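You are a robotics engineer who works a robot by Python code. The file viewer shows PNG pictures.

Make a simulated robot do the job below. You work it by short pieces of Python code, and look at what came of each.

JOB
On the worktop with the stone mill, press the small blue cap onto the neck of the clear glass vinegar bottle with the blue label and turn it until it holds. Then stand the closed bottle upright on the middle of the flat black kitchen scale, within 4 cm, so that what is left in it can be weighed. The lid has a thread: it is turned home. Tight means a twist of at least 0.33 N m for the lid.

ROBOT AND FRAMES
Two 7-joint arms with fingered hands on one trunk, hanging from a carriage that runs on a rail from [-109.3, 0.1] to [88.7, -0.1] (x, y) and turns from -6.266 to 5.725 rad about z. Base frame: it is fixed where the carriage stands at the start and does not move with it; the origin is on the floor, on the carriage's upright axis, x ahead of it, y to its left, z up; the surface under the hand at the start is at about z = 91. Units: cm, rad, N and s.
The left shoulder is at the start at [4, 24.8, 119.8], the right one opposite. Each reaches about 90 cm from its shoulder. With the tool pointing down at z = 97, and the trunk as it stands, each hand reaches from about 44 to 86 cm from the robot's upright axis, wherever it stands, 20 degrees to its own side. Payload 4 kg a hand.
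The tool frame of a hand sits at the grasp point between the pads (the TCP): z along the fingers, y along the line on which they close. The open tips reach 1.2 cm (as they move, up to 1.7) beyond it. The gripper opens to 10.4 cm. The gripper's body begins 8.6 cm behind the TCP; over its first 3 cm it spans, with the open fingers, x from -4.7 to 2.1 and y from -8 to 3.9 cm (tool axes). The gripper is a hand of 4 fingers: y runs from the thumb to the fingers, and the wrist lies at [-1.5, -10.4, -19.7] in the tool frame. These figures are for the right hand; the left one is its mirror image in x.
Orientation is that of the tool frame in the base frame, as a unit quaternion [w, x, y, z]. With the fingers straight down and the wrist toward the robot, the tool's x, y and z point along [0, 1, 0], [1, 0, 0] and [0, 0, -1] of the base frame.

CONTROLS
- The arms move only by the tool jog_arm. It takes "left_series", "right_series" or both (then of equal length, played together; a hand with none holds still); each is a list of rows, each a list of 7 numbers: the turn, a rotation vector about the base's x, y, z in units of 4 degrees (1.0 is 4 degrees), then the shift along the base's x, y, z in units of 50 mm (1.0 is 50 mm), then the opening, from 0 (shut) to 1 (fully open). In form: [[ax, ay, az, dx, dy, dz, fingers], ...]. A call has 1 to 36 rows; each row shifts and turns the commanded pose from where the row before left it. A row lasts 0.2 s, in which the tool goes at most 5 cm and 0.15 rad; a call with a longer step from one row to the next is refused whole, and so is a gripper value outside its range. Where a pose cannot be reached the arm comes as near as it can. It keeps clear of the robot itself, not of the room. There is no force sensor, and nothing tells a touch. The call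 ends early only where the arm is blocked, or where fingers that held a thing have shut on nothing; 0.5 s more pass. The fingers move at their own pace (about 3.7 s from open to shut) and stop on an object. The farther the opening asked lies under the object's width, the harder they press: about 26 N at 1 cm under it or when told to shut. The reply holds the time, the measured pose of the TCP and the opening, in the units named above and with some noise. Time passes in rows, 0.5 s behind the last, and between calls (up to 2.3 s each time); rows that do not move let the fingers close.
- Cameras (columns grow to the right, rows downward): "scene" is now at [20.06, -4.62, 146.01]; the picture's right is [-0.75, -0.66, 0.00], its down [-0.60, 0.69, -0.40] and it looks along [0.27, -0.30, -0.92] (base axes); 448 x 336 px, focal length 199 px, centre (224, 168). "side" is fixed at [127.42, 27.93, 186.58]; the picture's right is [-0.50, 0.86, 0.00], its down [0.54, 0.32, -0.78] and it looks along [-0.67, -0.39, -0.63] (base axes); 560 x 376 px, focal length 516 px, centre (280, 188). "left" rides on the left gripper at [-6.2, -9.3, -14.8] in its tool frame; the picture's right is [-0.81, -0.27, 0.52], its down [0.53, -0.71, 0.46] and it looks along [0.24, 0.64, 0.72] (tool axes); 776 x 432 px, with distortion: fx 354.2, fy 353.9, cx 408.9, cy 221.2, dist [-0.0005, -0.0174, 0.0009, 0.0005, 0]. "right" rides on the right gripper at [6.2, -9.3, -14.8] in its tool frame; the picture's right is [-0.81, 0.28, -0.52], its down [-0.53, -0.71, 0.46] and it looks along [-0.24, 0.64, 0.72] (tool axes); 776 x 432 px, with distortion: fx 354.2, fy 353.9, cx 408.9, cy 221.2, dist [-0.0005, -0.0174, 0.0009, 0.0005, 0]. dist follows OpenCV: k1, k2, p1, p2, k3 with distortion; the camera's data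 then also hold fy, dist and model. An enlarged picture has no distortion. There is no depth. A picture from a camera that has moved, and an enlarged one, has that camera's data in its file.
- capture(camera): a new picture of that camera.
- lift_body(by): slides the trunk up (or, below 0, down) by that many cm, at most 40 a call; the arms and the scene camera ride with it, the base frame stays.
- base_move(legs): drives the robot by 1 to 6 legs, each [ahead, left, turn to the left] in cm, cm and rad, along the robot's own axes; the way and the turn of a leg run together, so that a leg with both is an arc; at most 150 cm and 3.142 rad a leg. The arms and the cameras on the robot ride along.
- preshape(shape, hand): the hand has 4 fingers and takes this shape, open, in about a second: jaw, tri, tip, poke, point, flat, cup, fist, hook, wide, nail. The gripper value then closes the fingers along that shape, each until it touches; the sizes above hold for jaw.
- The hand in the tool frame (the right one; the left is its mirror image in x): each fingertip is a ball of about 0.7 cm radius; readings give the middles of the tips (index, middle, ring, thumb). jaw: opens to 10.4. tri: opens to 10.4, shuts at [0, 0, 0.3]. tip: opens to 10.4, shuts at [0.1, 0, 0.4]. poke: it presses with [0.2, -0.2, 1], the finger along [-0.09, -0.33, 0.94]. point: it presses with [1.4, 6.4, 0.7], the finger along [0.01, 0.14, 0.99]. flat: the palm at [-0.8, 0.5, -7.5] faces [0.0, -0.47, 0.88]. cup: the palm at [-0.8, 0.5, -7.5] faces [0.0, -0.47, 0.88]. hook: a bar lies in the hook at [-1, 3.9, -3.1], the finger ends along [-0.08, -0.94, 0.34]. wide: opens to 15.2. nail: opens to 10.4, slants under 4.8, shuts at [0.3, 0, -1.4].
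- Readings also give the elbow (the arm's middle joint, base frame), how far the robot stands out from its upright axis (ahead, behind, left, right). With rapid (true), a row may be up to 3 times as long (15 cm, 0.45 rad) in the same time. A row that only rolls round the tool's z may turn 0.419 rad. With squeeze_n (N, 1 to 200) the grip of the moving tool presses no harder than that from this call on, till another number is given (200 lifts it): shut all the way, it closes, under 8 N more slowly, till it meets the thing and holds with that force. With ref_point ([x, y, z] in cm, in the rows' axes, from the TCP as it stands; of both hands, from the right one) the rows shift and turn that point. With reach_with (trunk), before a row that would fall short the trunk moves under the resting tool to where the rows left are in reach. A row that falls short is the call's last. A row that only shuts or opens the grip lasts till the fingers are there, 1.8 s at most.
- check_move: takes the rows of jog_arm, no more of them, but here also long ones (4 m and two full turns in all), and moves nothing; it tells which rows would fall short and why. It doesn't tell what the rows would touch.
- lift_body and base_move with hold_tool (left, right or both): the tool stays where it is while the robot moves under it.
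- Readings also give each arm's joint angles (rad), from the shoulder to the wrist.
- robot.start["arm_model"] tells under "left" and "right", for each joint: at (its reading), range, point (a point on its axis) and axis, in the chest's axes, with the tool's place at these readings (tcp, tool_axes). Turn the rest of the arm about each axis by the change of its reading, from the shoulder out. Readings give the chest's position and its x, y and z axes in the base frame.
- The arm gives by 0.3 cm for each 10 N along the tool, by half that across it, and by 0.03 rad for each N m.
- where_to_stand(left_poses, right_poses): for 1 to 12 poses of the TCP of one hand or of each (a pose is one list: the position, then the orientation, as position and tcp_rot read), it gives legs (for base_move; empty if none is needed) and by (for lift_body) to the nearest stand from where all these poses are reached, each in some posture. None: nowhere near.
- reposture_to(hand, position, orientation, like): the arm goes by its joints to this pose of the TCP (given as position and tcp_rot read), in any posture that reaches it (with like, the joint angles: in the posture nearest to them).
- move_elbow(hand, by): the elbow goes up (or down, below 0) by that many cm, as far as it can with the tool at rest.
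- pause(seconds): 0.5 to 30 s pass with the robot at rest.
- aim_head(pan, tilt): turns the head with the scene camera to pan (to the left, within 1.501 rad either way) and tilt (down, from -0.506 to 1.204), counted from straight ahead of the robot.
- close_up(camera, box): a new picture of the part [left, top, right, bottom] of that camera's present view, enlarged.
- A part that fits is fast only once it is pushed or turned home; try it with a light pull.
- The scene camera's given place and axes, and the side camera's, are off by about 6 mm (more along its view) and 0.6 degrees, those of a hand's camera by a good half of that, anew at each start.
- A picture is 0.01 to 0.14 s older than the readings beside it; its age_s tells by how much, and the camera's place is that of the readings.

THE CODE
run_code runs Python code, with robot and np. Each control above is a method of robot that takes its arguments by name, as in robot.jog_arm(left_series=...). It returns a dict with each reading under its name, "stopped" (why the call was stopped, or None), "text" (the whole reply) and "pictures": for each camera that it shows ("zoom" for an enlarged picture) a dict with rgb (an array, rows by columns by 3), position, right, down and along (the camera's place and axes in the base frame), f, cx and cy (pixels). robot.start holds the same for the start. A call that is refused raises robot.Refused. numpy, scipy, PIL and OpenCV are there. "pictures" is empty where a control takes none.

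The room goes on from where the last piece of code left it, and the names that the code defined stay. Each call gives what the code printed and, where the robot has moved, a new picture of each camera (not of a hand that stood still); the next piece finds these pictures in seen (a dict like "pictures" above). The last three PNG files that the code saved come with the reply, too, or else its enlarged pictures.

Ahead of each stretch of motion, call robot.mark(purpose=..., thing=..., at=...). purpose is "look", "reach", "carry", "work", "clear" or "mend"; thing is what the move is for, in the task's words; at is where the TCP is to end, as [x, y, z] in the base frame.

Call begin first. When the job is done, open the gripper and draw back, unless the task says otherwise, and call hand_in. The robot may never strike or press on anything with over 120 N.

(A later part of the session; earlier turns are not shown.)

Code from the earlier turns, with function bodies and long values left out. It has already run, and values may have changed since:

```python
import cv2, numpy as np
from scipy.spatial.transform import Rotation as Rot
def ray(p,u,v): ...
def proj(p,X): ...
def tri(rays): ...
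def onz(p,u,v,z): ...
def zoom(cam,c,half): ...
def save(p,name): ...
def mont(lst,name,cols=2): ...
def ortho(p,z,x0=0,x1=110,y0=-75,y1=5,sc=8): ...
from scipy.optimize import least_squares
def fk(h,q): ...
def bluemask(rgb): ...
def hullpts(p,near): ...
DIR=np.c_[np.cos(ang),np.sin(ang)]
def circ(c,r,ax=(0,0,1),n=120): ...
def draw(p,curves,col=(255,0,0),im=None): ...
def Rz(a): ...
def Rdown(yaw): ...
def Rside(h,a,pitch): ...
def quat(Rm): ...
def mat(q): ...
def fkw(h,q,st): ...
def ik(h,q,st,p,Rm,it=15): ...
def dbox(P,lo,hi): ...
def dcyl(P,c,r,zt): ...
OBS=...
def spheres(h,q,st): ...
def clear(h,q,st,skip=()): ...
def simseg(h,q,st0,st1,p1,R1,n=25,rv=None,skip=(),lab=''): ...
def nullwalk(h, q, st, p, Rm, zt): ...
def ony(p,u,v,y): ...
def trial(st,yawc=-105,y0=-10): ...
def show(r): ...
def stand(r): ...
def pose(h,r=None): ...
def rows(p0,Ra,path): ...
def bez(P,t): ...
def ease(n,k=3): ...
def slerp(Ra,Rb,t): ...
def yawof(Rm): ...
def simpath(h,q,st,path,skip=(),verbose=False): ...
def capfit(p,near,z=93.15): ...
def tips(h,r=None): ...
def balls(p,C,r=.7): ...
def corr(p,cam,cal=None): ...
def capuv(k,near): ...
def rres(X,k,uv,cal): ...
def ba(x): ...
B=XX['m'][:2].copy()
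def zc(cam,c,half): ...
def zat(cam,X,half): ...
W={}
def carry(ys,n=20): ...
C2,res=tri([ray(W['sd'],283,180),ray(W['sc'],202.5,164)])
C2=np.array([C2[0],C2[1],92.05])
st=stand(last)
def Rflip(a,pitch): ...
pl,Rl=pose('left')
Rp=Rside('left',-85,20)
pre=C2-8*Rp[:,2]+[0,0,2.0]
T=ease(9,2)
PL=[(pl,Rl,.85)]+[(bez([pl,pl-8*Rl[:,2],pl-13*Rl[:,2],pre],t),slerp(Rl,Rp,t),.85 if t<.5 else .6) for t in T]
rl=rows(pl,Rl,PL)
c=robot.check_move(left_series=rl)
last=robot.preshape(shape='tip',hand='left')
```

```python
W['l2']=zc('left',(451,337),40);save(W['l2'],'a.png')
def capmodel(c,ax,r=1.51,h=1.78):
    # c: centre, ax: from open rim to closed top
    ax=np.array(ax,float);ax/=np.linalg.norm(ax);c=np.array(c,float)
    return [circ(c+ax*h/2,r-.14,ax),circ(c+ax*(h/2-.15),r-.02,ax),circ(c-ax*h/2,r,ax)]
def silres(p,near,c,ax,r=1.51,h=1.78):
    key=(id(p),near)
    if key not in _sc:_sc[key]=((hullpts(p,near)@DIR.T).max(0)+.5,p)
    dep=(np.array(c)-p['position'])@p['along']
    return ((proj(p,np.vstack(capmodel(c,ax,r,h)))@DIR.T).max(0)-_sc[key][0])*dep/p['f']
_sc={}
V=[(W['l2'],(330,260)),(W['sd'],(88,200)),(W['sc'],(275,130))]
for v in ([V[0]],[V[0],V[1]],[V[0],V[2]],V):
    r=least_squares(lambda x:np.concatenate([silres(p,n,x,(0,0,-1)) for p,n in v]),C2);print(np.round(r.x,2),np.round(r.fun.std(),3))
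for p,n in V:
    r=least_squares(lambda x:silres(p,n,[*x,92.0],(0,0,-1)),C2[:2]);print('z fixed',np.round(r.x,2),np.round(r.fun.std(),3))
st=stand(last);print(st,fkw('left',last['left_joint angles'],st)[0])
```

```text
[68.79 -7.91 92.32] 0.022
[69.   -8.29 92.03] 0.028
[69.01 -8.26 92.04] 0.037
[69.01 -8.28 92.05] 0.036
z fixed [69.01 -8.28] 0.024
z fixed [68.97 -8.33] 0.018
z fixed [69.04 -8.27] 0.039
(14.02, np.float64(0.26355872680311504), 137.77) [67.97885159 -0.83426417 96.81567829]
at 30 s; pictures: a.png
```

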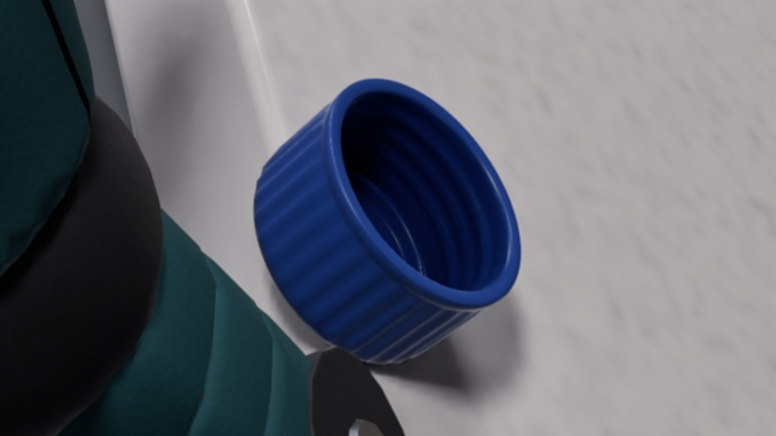

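```python
def blob(p,X):
    mk=cv2.morphologyEx(bluemask(p['rgb']),cv2.MORPH_OPEN,np.ones((3,3)))
    uv=proj(p,X)[0];dep=(np.array(X)-p['position'])@p['along'];rad=3.0*p['f']/dep
    ys,xs=np.nonzero(mk);k=np.hypot(xs-uv[0],ys-uv[1])<rad
    return (np.c_[xs[k],ys[k]]@DIR.T).max(0)+.5
def sres(p,sup,c,ax):
    dep=(np.array(c)-p['position'])@p['along'];return ((proj(p,np.vstack(capmodel(c,ax)))@DIR.T).max(0)-sup)*dep/p['f']
def findcap(X,cams):
    out=[]
    for cam,half in cams:
        p=zat(cam,X,half);W['f'+cam]=p;sup=blob(p,X)
        r=least_squares(lambda x:sres(p,sup,[*x,92.0],(0,0,-1)),X[:2]);r=least_squares(lambda x:sres(p,sup,[*x,92.0],(0,0,-1)),r.x,loss='cauchy',f_scale=.04)
        print(cam,np.round(r.x,2),np.round(np.median(abs(r.fun)),3));out.append(r.x)
    return np.array([*np.median(out,axis=0),92.0])
C2=findcap(np.array([69.0,-8.28,92]),[('side',32),('left',50),('scene',28)])
pl,Rl=pose('left');off=np.array([0,0,.33])
tgl=C2+[0,0,.15]-Rp@off
T=ease(8,2)
PL=[(bez([pl,tgl-2*Rp[:,2]+[0,0,1.0],tgl],t),slerp(Rl,Rp,t),.5) for t in T]
robot.mark(purpose='mend',thing='small blue cap',at=[float(v) for v in tgl])
last=robot.jog_arm(left_series=rows(pl,Rl,PL));show(last)
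C3=findcap(C2,[('side',32),('left',60),('scene',28)])
tl=tips('left');mid=(tl[0]+tl[3])/2;d=C3+[0,0,.13]-mid;print('mid',mid,'d',d)
mont([draw(W['f'+k],balls(W['f'+k],tl)+capmodel(C3,(0,0,-1))) for k in('left','side','scene')],'a.png')
if np.linalg.norm(d)<.6:
    last=robot.jog_arm(left_series=[[0,0,0,*map(float,d/5),.42],[0,0,0,0,0,0,.1]],squeeze_n=6);show(last)
    for cam,half in [('side',32),('left',60),('scene',28)]: W['g'+cam]=zat(cam,C3,half)
    mont([draw(W['g'+k],balls(W['g'+k],tips('left'))) for k in('left','side','scene')],'b.png')
```

```text
side [68.97 -8.31] 0.036
left [69.02 -8.26] 0.027
scene [69.04 -8.28] 0.047
t 34.4 stopped None
  left_position [69.03, -7.88, 92.24]
  left_tcp_rot [0.423, 0.553, 0.605, -0.386]
  left_grip_width 5.08
  left_fingertips [[-0.06, 3.35, 0.35], [0.97, -0.3, -4.69], [2.51, -0.66, -5.5], [-0.03, -3.33, 0.26]]
  left_joint angles [0.311, 0.232, -0.813, 1.281, 1.511, -0.14, 0.202]
  left_elbow [29.78, 30.06, 107.97]
  right_position [71.27, -15.25, 114.38]
  right_tcp_rot [0.0, 0.997, 0.083, 0.002]
  right_grip_width 1.07
  right_fingertips [[0.81, 1.32, 0.45], [-0.88, 1.34, 0.4], [-2.47, -0.72, -5.45], [0.01, -1.33, 0.29]]
  right_joint angles [1.731, 0.38, -1.883, 1.501, -1.794, 1.847, -0.661]
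  right_elbow [49.26, -34.03, 141.89]
  robot x, y, heading [14.01, -0.55, 0.01]
  chest position [14.02, -0.08, 137.78]
side [68.95 -8.31] 0.03
left [69.12 -8.28] 0.033
scene [69.07 -8.27] 0.044
mid [69.06722734 -8.17973047 92.177344  ] d [-0.00207175 -0.10302794 -0.047344  ]
t 35.8 stopped None
  left_position [69.1, -8.1, 92.25]
  left_tcp_rot [0.422, 0.553, 0.605, -0.386]
  left_grip_width 2.39
  left_fingertips [[-0.02, 1.85, 0.37], [0.87, -0.41, -5.1], [2.49, -0.72, -6.02], [-0.03, -2.29, 0.34]]
  left_joint angles [0.314, 0.23, -0.813, 1.278, 1.51, -0.14, 0.204]
  left_elbow [29.71, 29.97, 108.13]
  right_position [71.27, -15.25, 114.38]
  right_tcp_rot [0.0, 0.997, 0.083, 0.002]
  right_grip_width 1.07
  right_fingertips [[0.81, 1.32, 0.45], [-0.88, 1.34, 0.4], [-2.47, -0.72, -5.45], [0.01, -1.33, 0.29]]
  right_joint angles [1.731, 0.38, -1.883, 1.501, -1.794, 1.847, -0.661]
  right_elbow [49.26, -34.03, 141.89]
  robot x, y, heading [14.01, -0.55, 0.01]
  chest position [14.02, -0.08, 137.78]
at 36 s; pictures: scene, left, side, a.png, b.png
```

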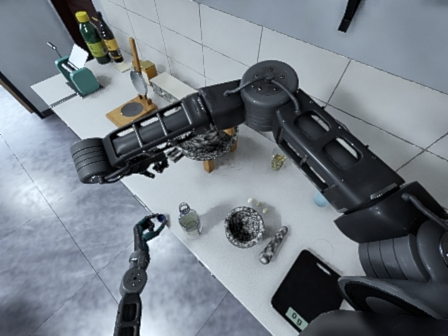

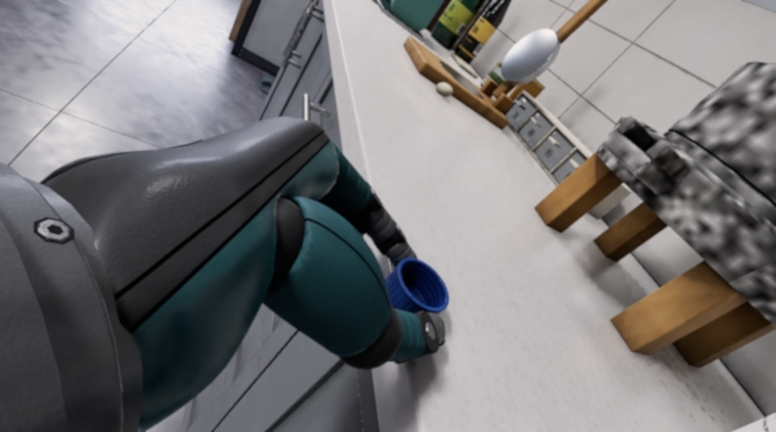

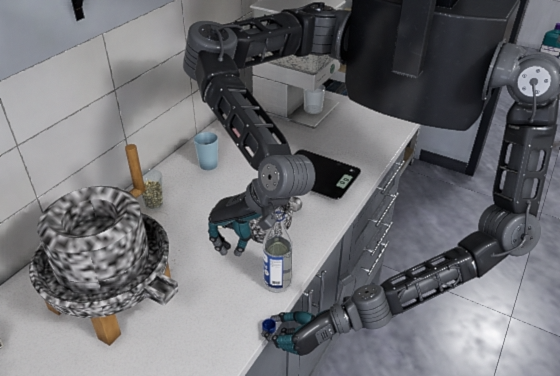

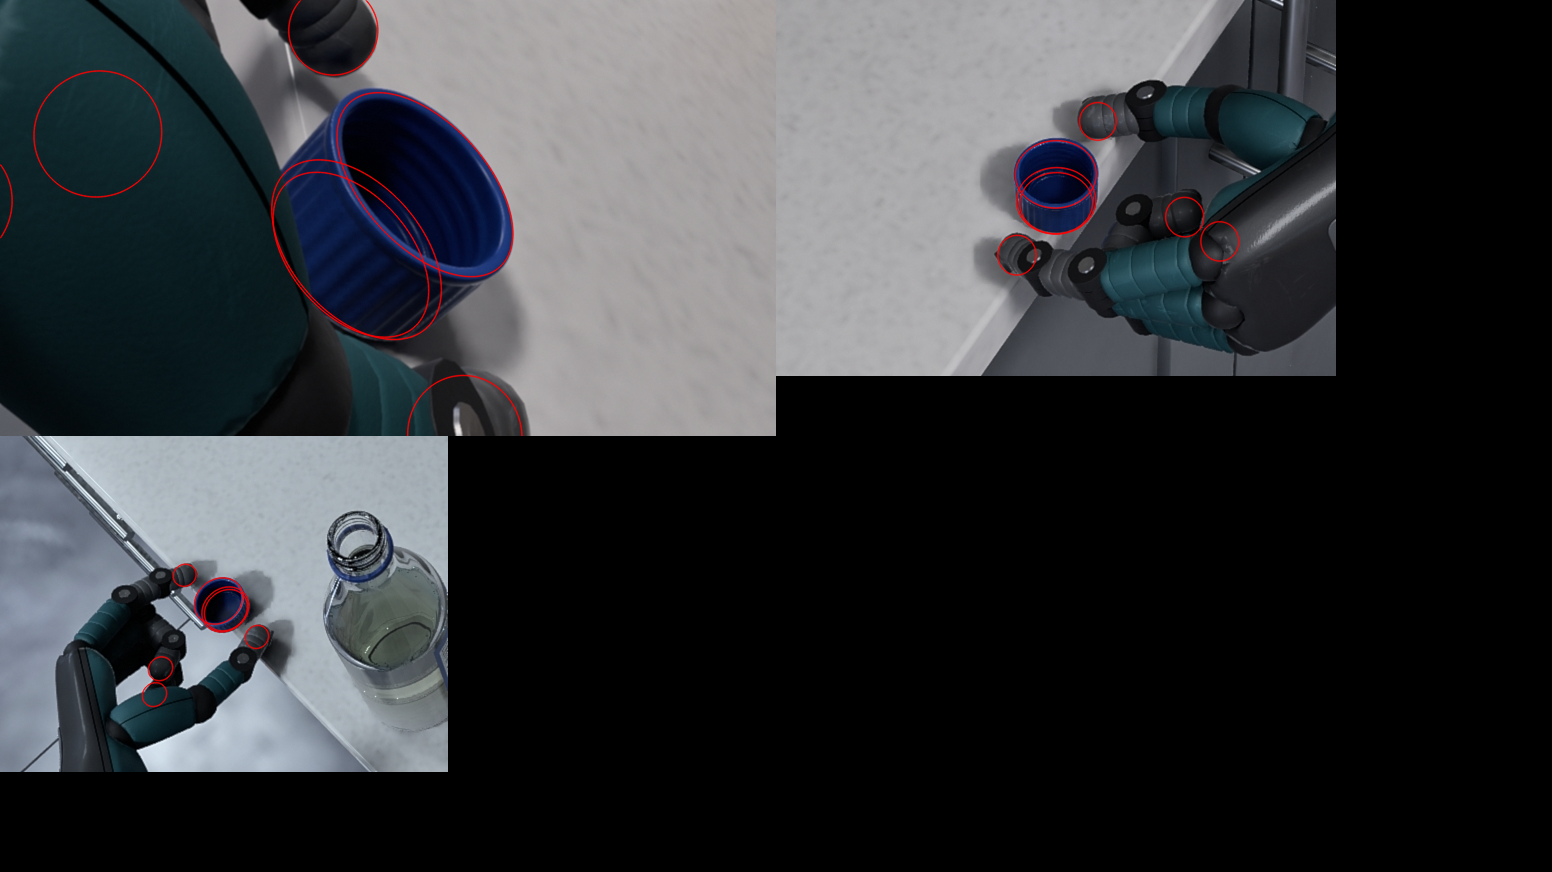

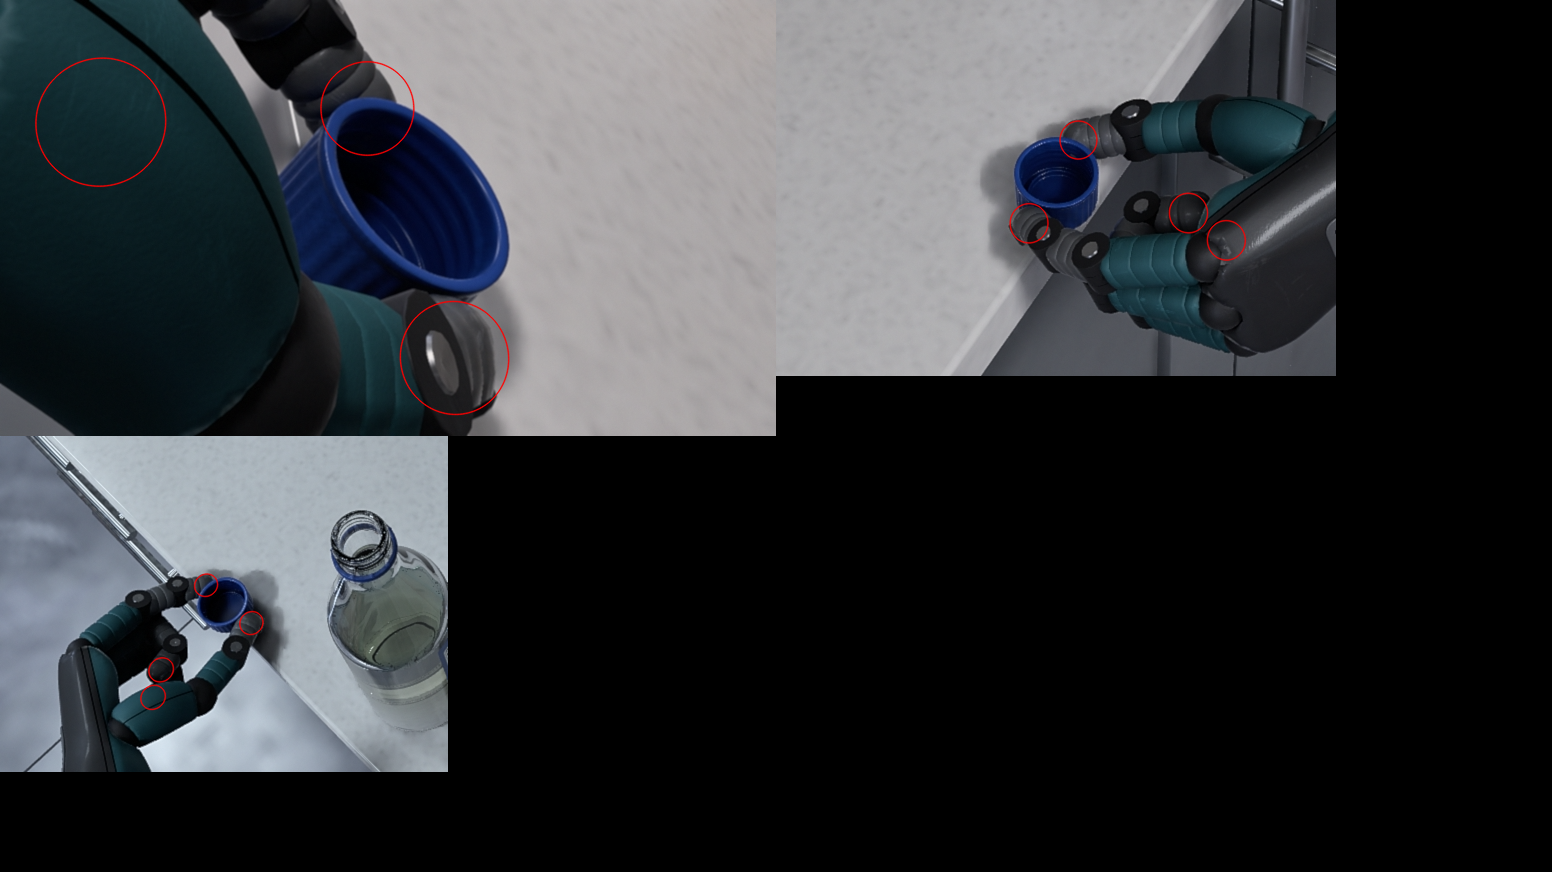

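```python
pl,Rl=pose('left');st=stand(last)
capL=Rl.T@(C3-pl);axL=Rl.T@np.array([0,0,-1.]);print(capL,axL)
Ri=Rside('left',-95,20);pin=np.array([73.5,-16,96.5])
T=ease(9,4)
PL=[(bez([pl,pl+[0,-2,1.3],pin+[-1.5,2.5,-1.3],pin],t),slerp(Rl,Ri,t),.1) for t in T]
simpath('left',last['left_joint angles'],st,PL,verbose=True)
robot.mark(purpose='mend',thing='small blue cap',at=[float(B[0]),float(B[1]),114.5])
last=robot.jog_arm(left_series=rows(pl,Rl,PL),squeeze_n=6);show(last)
pl,Rl=pose('left');Cc=pl+Rl@capL
for cam,half in [('side',32),('left',60),('scene',28),('right',50)]: W['g'+cam]=zat(cam,Cc,half)
mont([draw(W['g'+k],capmodel(Cc,Rl@axL)) for k in('left','right','side','scene')],'b.png')
```

```text
[ 0.17290705 -0.05096159  0.25420629] [9.38555271e-01 3.28356595e-04 3.45128810e-01]
[69.1 -8.4 92.4] 5 [ 0.32  0.23 -0.82  1.28  1.48 -0.15  0.24] [ 30.  30. 108.] 0.0
[69.2 -8.9 92.8] 4 [ 0.34  0.22 -0.83  1.27  1.48 -0.16  0.24] [ 30.  30. 108.] 0.0
[69.6 -9.8 93.3] 3 [ 0.36  0.2  -0.83  1.25  1.49 -0.18  0.23] [ 31.  29. 108.] 0.0
[ 70.3 -11.2  94. ] 1 [ 0.4   0.17 -0.83  1.21  1.52 -0.21  0.19] [ 32.  28. 109.] 0.0
[ 71.2 -12.6  94.7] -1 [ 0.44  0.13 -0.83  1.15  1.56 -0.25  0.15] [ 34.  27. 109.] 0.0
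[ 72.2 -14.   95.5] -2 [ 0.48  0.08 -0.81  1.08  1.6  -0.29  0.09] [ 35.  25. 110.] 0.0
[ 72.9 -15.   96. ] -4 [ 0.51  0.04 -0.8   1.03  1.63 -0.32  0.05] [ 36.  24. 110.] 0.0
[ 73.3 -15.7  96.3] -5 [ 0.53  0.02 -0.79  0.99  1.65 -0.35  0.02] [ 36.  23. 111.] 0.0
[ 73.5 -16.   96.5] -5 [ 0.54  0.01 -0.78  0.97  1.66 -0.36  0.  ] [ 37.  23. 111.] 0.0
  left err 0.000 jump 0.07 q [ 0.54  0.01 -0.78  0.97  1.66 -0.36  0.  ] elb [ 37.  23. 111.] {'top': -1.0, 'bottle': 3.4}
t 38.0 stopped None
  left_position [73.34, -15.98, 96.43]
  left_tcp_rot [0.388, 0.603, 0.553, -0.424]
  left_grip_width 2.51
  left_fingertips [[-0.02, 1.85, 0.37], [0.78, -0.23, -5.85], [2.5, -0.53, -6.57], [-0.1, -2.28, 0.32]]
  left_joint angles [0.532, 0.007, -0.775, 0.979, 1.655, -0.363, -0.005]
  left_elbow [36.27, 23.28, 111.09]
  right_position [71.27, -15.25, 114.38]
  right_tcp_rot [0.0, 0.997, 0.083, 0.002]
  right_grip_width 1.07
  right_fingertips [[0.81, 1.32, 0.45], [-0.88, 1.34, 0.4], [-2.47, -0.72, -5.45], [0.01, -1.33, 0.29]]
  right_joint angles [1.731, 0.38, -1.883, 1.501, -1.794, 1.847, -0.661]
  right_elbow [49.26, -34.03, 141.89]
  robot x, y, heading [14.0, -0.55, 0.01]
  chest position [14.02, -0.08, 137.78]
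at 38 s; pictures: scene, left, side, b.png
```

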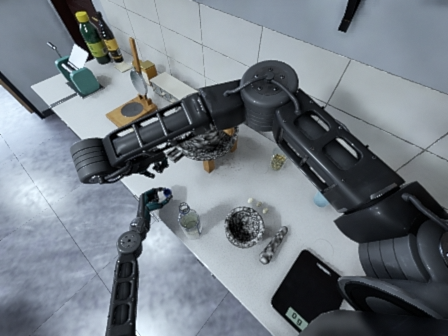

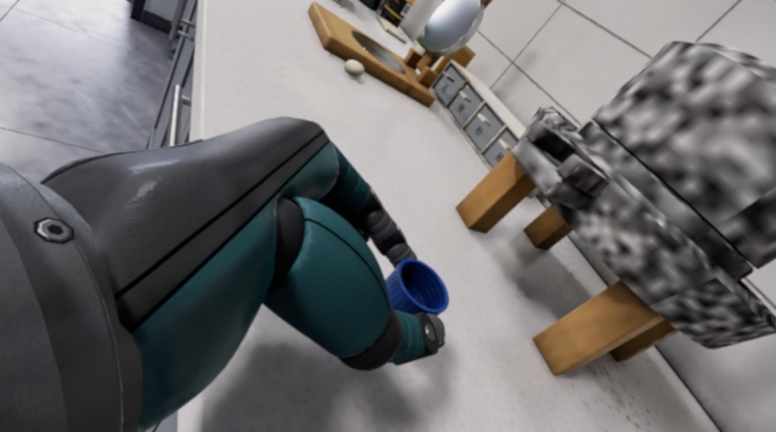

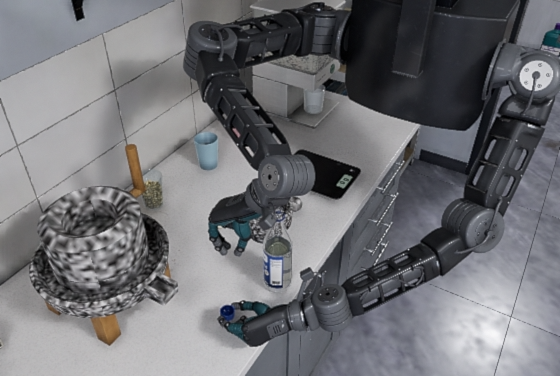

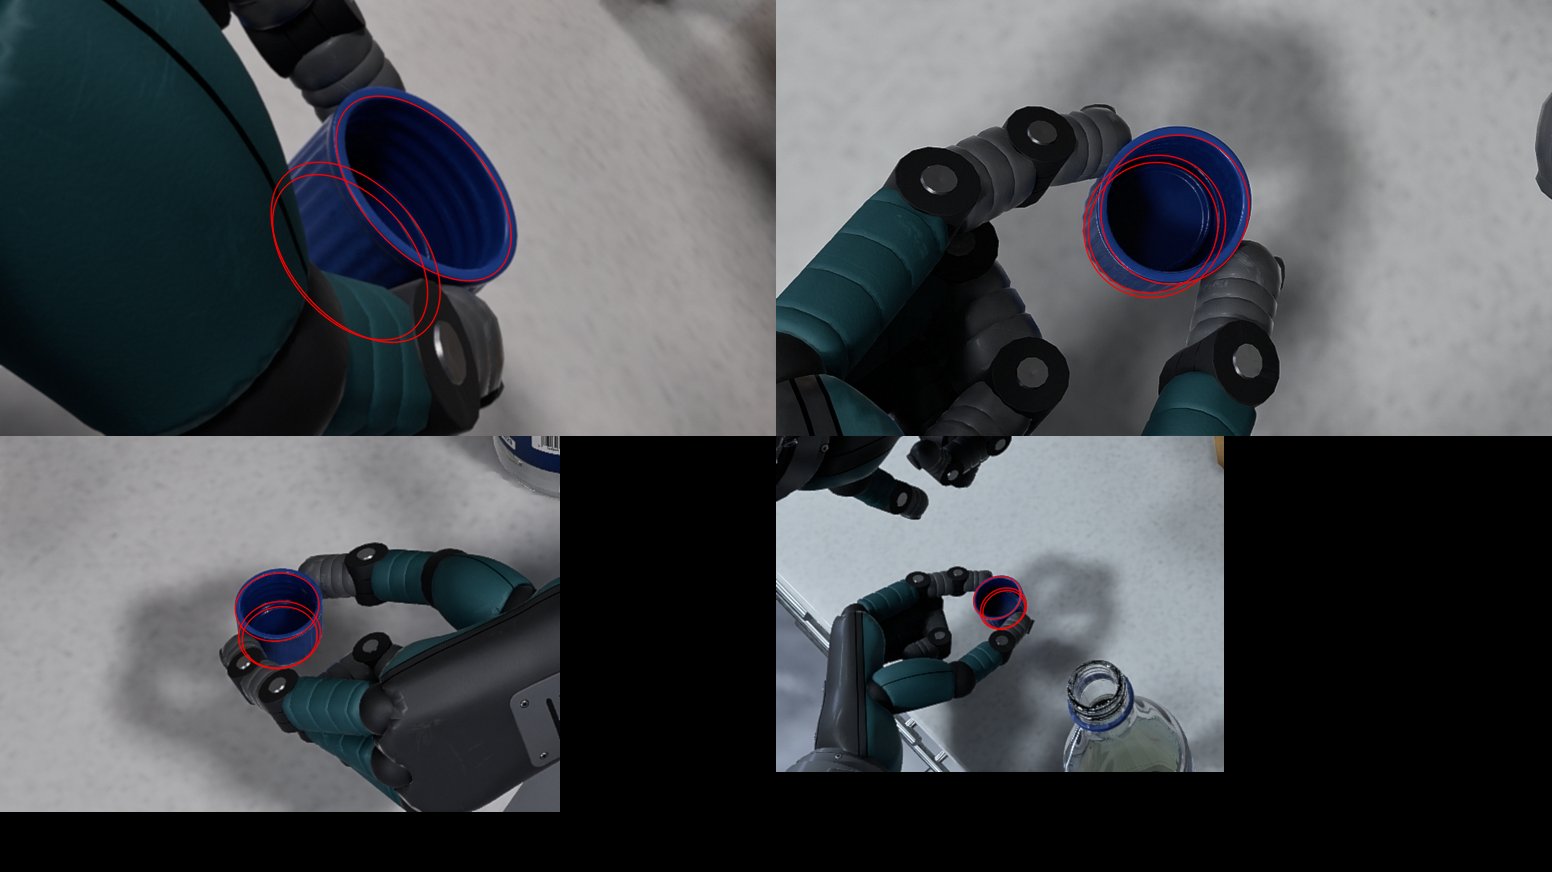

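```python
pl,Rl=pose('left');pr,Rr=pose('right');st=stand(last);y0=yawof(Rr)
u=np.array([np.cos(np.radians(-66)),np.sin(np.radians(-66)),0])
T=ease(25,3);pf=np.array([73,-15.5,107])
PL=[(bez([pl,pl+[0,0,5],pf],t),Rot.from_rotvec(-np.pi*t*u).as_matrix()@Rl,.1) for t in T]
q=simpath('left',last['left_joint angles'],st,PL);Rf=PL[-1][1]
hovL=np.array([*B,116.4])-Rf@capL
PL2=[(bez([pf,pf+[0,0,9],hovL+[3,0,4],hovL],t),Rf,.1) for t in ease(10)]
simpath('left',q,st,PL2,verbose=True)
for YS in(20,35,50):
    park=np.array([*B,125.])
    PR=[(bez([pr,pr+[-2,0,10],park],t),Rdown(y0+(YS-y0)*t),.5) for t in T]
    q=simpath('right',last['right_joint angles'],st,PR)
    rest=[(park-[0,0,10.8],Rdown(YS),.5)]+[(park-[0,0,10.8],Rdown(y),.5) for y in np.linspace(YS,-285,11)[1:]]
    simpath('right',q,st,[(park-[0,0,10.8],Rdown(y),.5) for y in np.linspace(YS,-285,31)],skip=('bottle',))
    print(YS,robot.check_move(right_series=rows(pr,Rr,PR+rest))['text'][:300])
print(robot.check_move(left_series=rows(pl,Rl,PL+PL2),right_series=rows(pr,Rr,PR+[PR[-1]]*len(PL2)))['text'])
```

```text
left err 0.000 jump 0.13 q [ 0.48 -0.02 -0.69  1.02  2.39 -0.85  2.44] elb [ 35.  22. 110.] {'top': -0.1, 'bottle': 4.9, 'spout': 6.7}
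[ 72.9 -15.5 108.1] -127 [ 0.48  0.   -0.7   1.07  2.39 -0.82  2.47] [ 35.  23. 110.] 0.0
[ 72.4 -15.4 110.1] -127 [ 0.47  0.04 -0.72  1.17  2.37 -0.76  2.53] [ 35.  24. 110.] 0.0
[ 70.8 -15.2 112.8] -127 [ 0.44  0.1  -0.75  1.32  2.35 -0.67  2.62] [ 34.  26. 109.] 0.0
[ 68.6 -14.9 114.9] -127 [ 0.41  0.16 -0.79  1.48  2.32 -0.59  2.69] [ 33.  28. 109.] 0.0
[ 65.9 -14.6 116.5] -127 [ 0.38  0.22 -0.82  1.62  2.3  -0.51  2.74] [ 32.  30. 109.] 0.0
[ 63.  -14.2 117.4] -127 [ 0.34  0.28 -0.85  1.74  2.28 -0.45  2.77] [ 31.  32. 109.] 0.0
[ 60.3 -13.9 117.7] -127 [ 0.3   0.32 -0.87  1.83  2.26 -0.4   2.78] [ 29.  33. 108.] 0.0
[ 58.1 -13.7 117.3] -127 [ 0.25  0.35 -0.88  1.89  2.25 -0.38  2.76] [ 28.  34. 108.] 0.0
[ 56.9 -13.6 116.6] -127 [ 0.21  0.35 -0.88  1.91  2.24 -0.38  2.74] [ 26.  34. 108.] 0.0
[ 56.5 -13.6 116.2] -127 [ 0.19  0.35 -0.88  1.91  2.24 -0.39  2.72] [ 26.  34. 107.] 0.0
  left err 0.000 jump 0.16 q [ 0.19  0.35 -0.88  1.91  2.24 -0.39  2.72] elb [ 26.  34. 107.] {'top': 6.4, 'bottle': 0.6, 'spout': 7.9}
  right err 0.000 jump 0.07 q [ 2.01  1.07 -1.78  2.39 -1.86  1.19 -2.07] elb [ 35. -52. 145.] {'shelf': 6.3, 'bottle': 7.4}
  right err 0.000 jump 0.37 q [ 1.76  1.11 -1.89  2.16 -1.36  0.78  2.76] elb [ 35. -52. 140.] {}
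20 every row is in reach
right fingertips at the last pose, as now bent (base frame): [[56.2, -12.2, 113.8], [57.8, -12.7, 113.8], [58.9, -15.0, 119.7], [56.3, -15.0, 113.9]]
  right err 0.000 jump 0.10 q [ 2.    1.13 -1.78  2.35 -1.72  1.05 -2.43] elb [ 34. -53. 144.] {'shelf': 6.6, 'bottle': 7.2}
  right err 0.000 jump 0.37 q [ 1.76  1.11 -1.9   2.16 -1.36  0.78  2.76] elb [ 35. -52. 140.] {}
35 every row is in reach
right fingertips at the last pose, as now bent (base frame): [[56.2, -12.2, 113.8], [57.8, -12.7, 113.8], [58.9, -15.0, 119.7], [56.3, -15.0, 113.9]]
  right err 0.000 jump 0.13 q [ 1.97  1.15 -1.77  2.29 -1.53  0.97 -2.83] elb [ 33. -53. 143.] {'shelf': 6.9, 'bottle': 6.9}
  right err 0.000 jump 0.33 q [ 1.76  1.11 -1.9   2.16 -1.36  0.78  2.76] elb [ 35. -52. 140.] {}
50 every row is in reach
right fingertips at the last pose, as now bent (base frame): [[56.2, -12.2, 113.8], [57.8, -12.7, 113.8], [58.9, -15.0, 119.7], [56.3, -15.0, 113.9]]
every row is in reach
left fingertips at the last pose, as now bent (base frame): [[55.7, -15.3, 116.4], [52.1, -9.8, 115.0], [51.2, -8.9, 116.3], [58.1, -11.9, 116.3]]
right fingertips at the last pose, as now bent (base frame): [[56.8, -12.2, 124.6], [58.1, -13.3, 124.6], [58.1, -15.8, 130.5], [55.8, -14.7, 124.7]]
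at 38 s; pictures: scene, side
```

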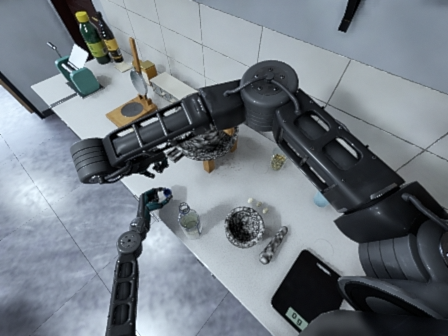

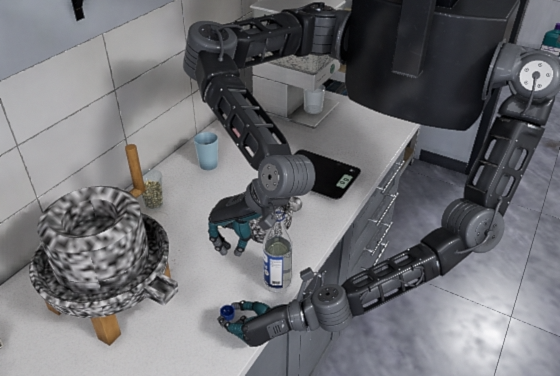

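```python
LH=np.array([[0,1.85,.37,.8],[-.1,3,-1,.95],[-.4,4.2,-3.2,1.1],[-.6,4,-5.5,1.2],[-.6,3.2,-7.8,1.6],[1.2,3.2,-7.8,1.6],[3,3,-7.8,1.7],[1,3,-3.6,1.1],[2.7,3,-3.9,1.1],[.9,0,-3.6,1],[2.6,0,-4.2,1],
 [0,-2.3,.3,.9],[-.1,-3,-1.6,1.2],[-.3,-3.4,-4.2,1.5],[-.5,-3.3,-7,2.],[0,0,-10,2.4],[2.4,0,-10,2.4],[0,-3,-11,2.6],[1.3,-5,-13,3.8],[1.5,-7,-15,4.5],[1.5,-10.4,-19.7,7],[-6.2,-9.3,-14.8,2.6]])
def hclear(path,ks=('top','bottle','spout','mortar'),H=LH):
    return {k:[round(float((OBS[k](p+H[:,:3]@Rm.T)-H[:,3]).min()),1) for p,Rm,g in path] for k in ks}
pf=np.array([72.5,-15.5,109])
PL=[(bez([pl,pl+[0,0,8],pf],t),Rot.from_rotvec(-np.pi*t*u).as_matrix()@Rl,.1) for t in T]
print({k:min(v) for k,v in hclear(PL).items()})
YS=45;park=np.array([*B,127.])
PR=[(bez([pr,pr+[-2,0,12],park],t),Rdown(y0+(YS-y0)*t),.5) for t in T]
q=simpath('left',last['left_joint angles'],st,PL);simpath('right',last['right_joint angles'],st,PR)
Rn=Rz(-25)@Rf;hovL=np.array([*B,116.4])-Rn@capL
PL2=[(bez([pf,pf+[-1,1,8],hovL+[5,2,4],hovL],t),slerp(Rf,Rn,t),.1) for t in ease(10)]
simpath('left',q,st,PL2);print(hclear(PL2,('bottle',)))
c=robot.check_move(left_series=rows(pl,Rl,PL+PL2),right_series=rows(pr,Rr,PR+[PR[-1]]*len(PL2)));print(c['text'])
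if 'every row is in reach' in c['text'] and min(min(v) for v in hclear(PL).values())>1.5:
    robot.mark(purpose='mend',thing='small blue cap',at=[float(B[0]),float(B[1]),114.0])
    last=robot.jog_arm(left_series=rows(pl,Rl,PL),right_series=rows(pr,Rr,PR),squeeze_n=6);show(last)
    pl,Rl=pose('left');Cc=pl+Rl@capL
    for cam,half in [('side',32),('left',60),('scene',28)]: W['g'+cam]=zat(cam,Cc,half)
    mont([draw(W['g'+k],capmodel(Cc,Rl@axL)) for k in('left','side','scene')],'b.png')
```

```text
{'top': 2.4, 'bottle': 2.8, 'spout': 8.0, 'mortar': 17.3}
  left err 0.000 jump 0.14 q [ 0.47  0.03 -0.72  1.12  2.4  -0.78  2.49] elb [ 35.  24. 110.] {'top': 1.2, 'bottle': 4.5, 'spout': 6.2}
  right err 0.000 jump 0.12 q [ 1.98  1.14 -1.72  2.29 -1.55  1.03 -2.71] elb [ 33. -53. 144.] {'shelf': 6.4}
  left err 0.000 jump 0.10 q [ 0.43  0.35 -0.89  1.66  2.4  -0.9   2.83] elb [ 33.  34. 110.] {'top': 7.8, 'bottle': -0.0}
{'bottle': [3.2, 3.4, 2.8, 1.9, 0.7, 0.1, 0.8, 1.3, 1.3, 1.0]}
every row is in reach
left fingertips at the last pose, as now bent (base frame): [[55.1, -14.7, 116.3], [54.1, -8.2, 115.0], [53.7, -7.0, 116.3], [58.8, -12.6, 116.3]]
right fingertips at the last pose, as now bent (base frame): [[57.0, -12.2, 126.6], [58.2, -13.4, 126.6], [57.9, -16.0, 132.5], [55.7, -14.6, 126.7]]
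t 43.3 stopped None
  left_position [72.41, -15.45, 109.11]
  left_tcp_rot [0.261, 0.545, -0.18, 0.776]
  left_grip_width 2.5
  left_fingertips [[-0.21, 1.97, 0.43], [0.78, -0.23, -5.85], [2.47, -0.4, -6.58], [-0.1, -2.28, 0.32]]
  left_joint angles [0.471, 0.03, -0.724, 1.126, 2.405, -0.782, 2.494]
  left_elbow [34.97, 23.89, 109.82]
  right_position [56.57, -13.77, 127.1]
  right_tcp_rot [0.003, 0.381, 0.924, 0.001]
  right_grip_width 5.13
  right_fingertips [[0.93, 3.4, 0.43], [-0.91, 3.22, 0.34], [-2.47, -0.72, -5.45], [0.06, -3.38, 0.3]]
  right_joint angles [2.014, 1.141, -1.751, 2.297, -1.543, 1.018, -2.714]
  right_elbow [33.3, -53.1, 144.52]
  robot x, y, heading [14.01, -0.55, 0.01]
  chest position [14.01, -0.08, 137.75]
at 43 s; pictures: scene, right, left, side, b.png
```

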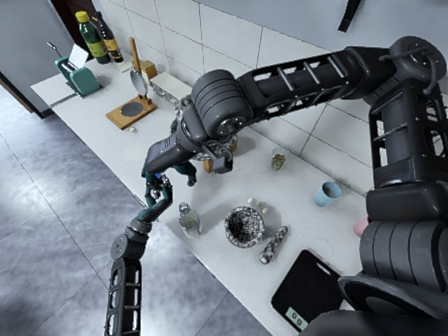

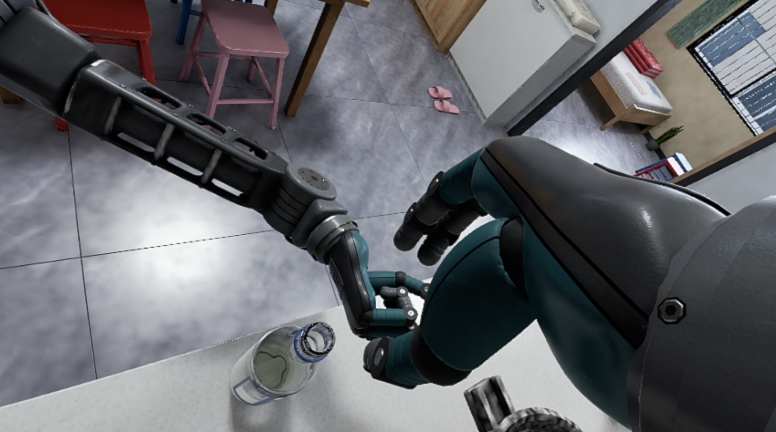

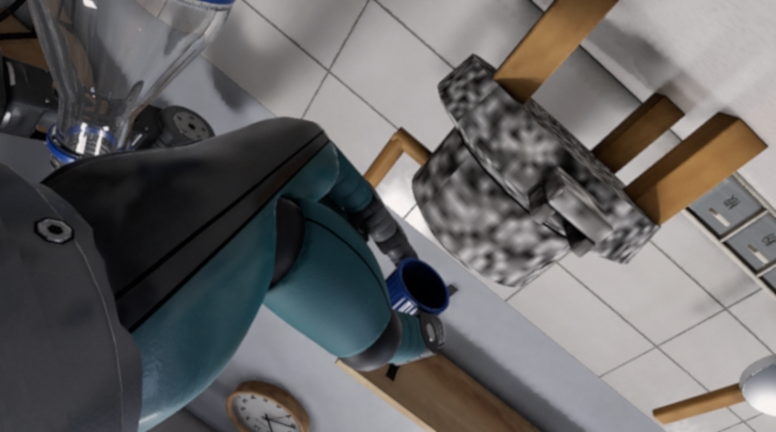

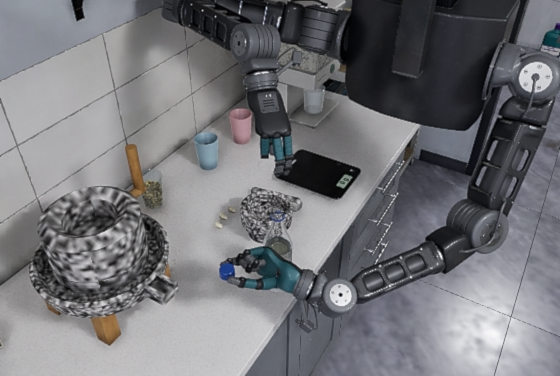

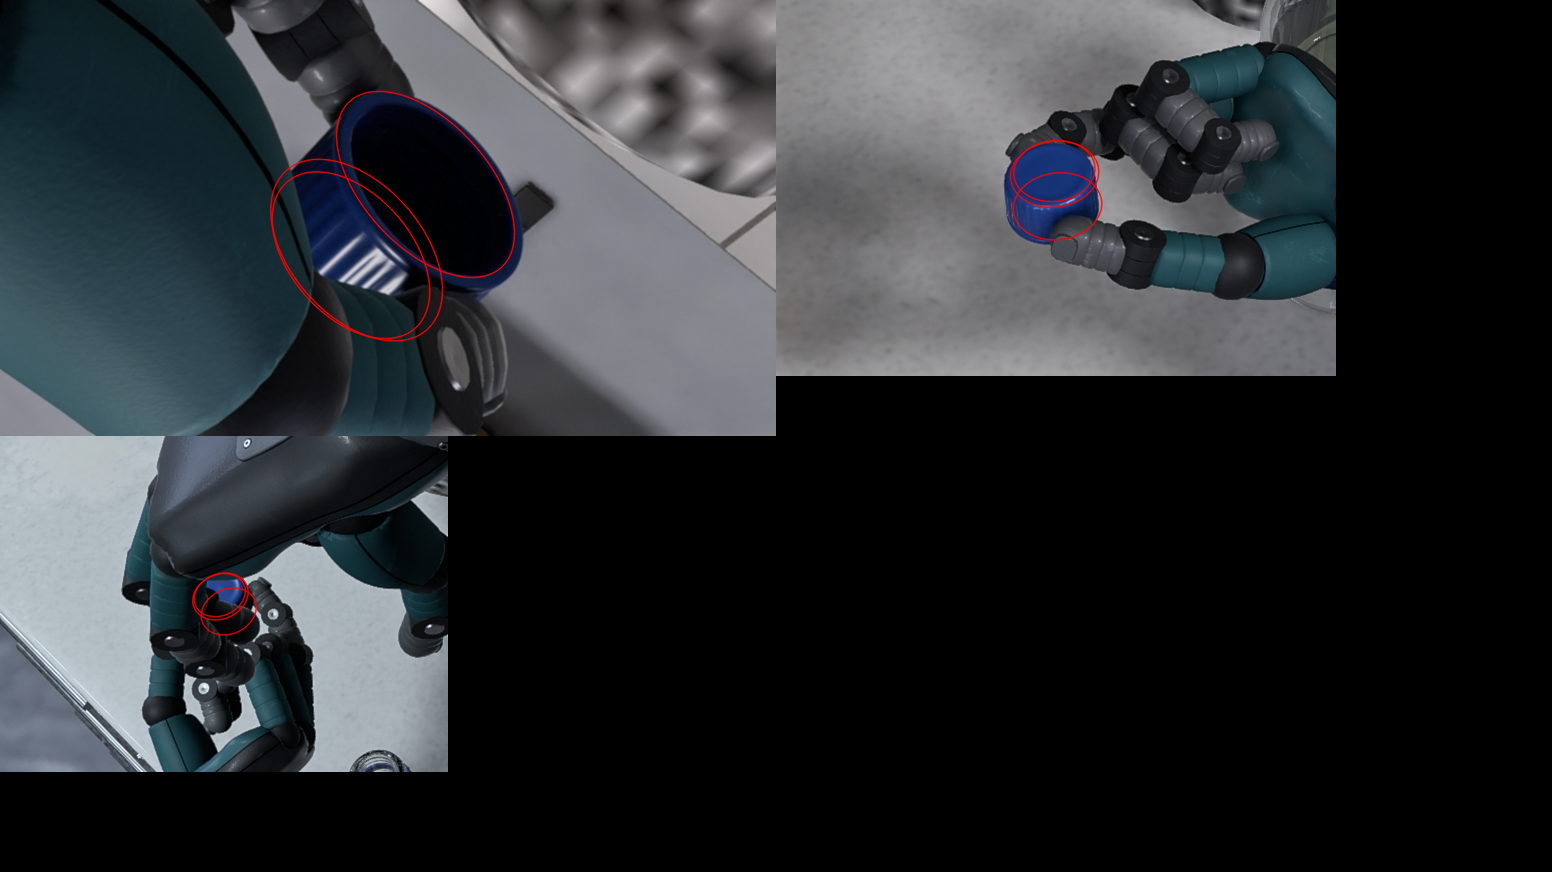

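```python
M0=np.array([*B,114.37])
for cam,half in [('side',32),('right',40),('scene',28)]: W['m'+cam]=zat(cam,M0,half)
def neck(M): return [circ(M,1.28),circ(M-[0,0,1.55],1.55)]
mont([draw(W['m'+k],neck(M0)) for k in('right','side','scene')],'a.png')
pl,Rl=pose('left')
hovL=np.array([*B,116.6])-Rn@capL
PL2=[(bez([pl,pl+[0,1,11],hovL+[6,2,6],hovL],t),slerp(Rl,Rn,t),.1) for t in ease(12)]
simpath('left',last['left_joint angles'],st,PL2);hc=hclear(PL2,('bottle',));print(hc,[round(p[0][2],1) for p in PL2])
c=robot.check_move(left_series=rows(pl,Rl,PL2));print(c['text'])
if 'every row is in reach' in c['text'] and min(hc['bottle'])>1.0:
    robot.mark(purpose='carry',thing='small blue cap',at=[float(B[0]),float(B[1]),114.0])
    last=robot.jog_arm(left_series=rows(pl,Rl,PL2),squeeze_n=6);show(last)
    pl,Rl=pose('left');Cc=pl+Rl@capL
    for cam,half in [('side',32),('left',85),('scene',28),('right',50)]: W['g'+cam]=zat(cam,Cc-[0,0,1.3],half)
    mont([draw(W['g'+k],capmodel(Cc,Rl@axL)+neck(M0)) for k in('left','right','side','scene')],'b.png')
```

```text
left err 0.000 jump 0.08 q [ 0.43  0.36 -0.9   1.67  2.4  -0.89  2.83] elb [ 33.  34. 110.] {'top': 7.9, 'bottle': 1.6}
{'bottle': [3.3, 3.9, 3.6, 3.1, 2.4, 1.9, 1.9, 1.8, 1.9, 1.8, 1.6, 1.1]} [np.float64(110.2), np.float64(112.1), np.float64(114.7), np.float64(116.7), np.float64(118.1), np.float64(119.1), np.float64(119.6), np.float64(119.5), np.float64(119.0), np.float64(117.9), np.float64(116.9), np.float64(116.4)]
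every row is in reach
left fingertips at the last pose, as now bent (base frame): [[55.2, -14.8, 116.4], [54.2, -8.2, 115.1], [53.7, -7.1, 116.5], [58.8, -12.7, 116.4]]
t 46.1 stopped None
  left_position [56.8, -13.49, 116.22]
  left_tcp_rot [0.419, 0.495, -0.296, 0.701]
  left_grip_width 2.38
  left_fingertips [[-0.04, 1.91, 0.5], [0.78, -0.23, -5.85], [2.47, -0.4, -6.58], [-0.11, -2.19, 0.27]]
  left_joint angles [0.438, 0.363, -0.901, 1.665, 2.41, -0.885, 2.827]
  left_elbow [32.88, 34.12, 110.28]
  right_position [56.57, -13.76, 127.09]
  right_tcp_rot [0.002, 0.382, 0.924, 0.001]
  right_grip_width 5.13
  right_fingertips [[0.93, 3.4, 0.43], [-0.91, 3.22, 0.34], [-2.47, -0.72, -5.45], [0.06, -3.38, 0.3]]
  right_joint angles [2.014, 1.141, -1.749, 2.295, -1.541, 1.018, -2.712]
  right_elbow [33.3, -53.1, 144.52]
  robot x, y, heading [14.0, -0.55, 0.01]
  chest position [14.0, -0.07, 137.72]
at 46 s; pictures: scene, left, side, a.png, b.png
```

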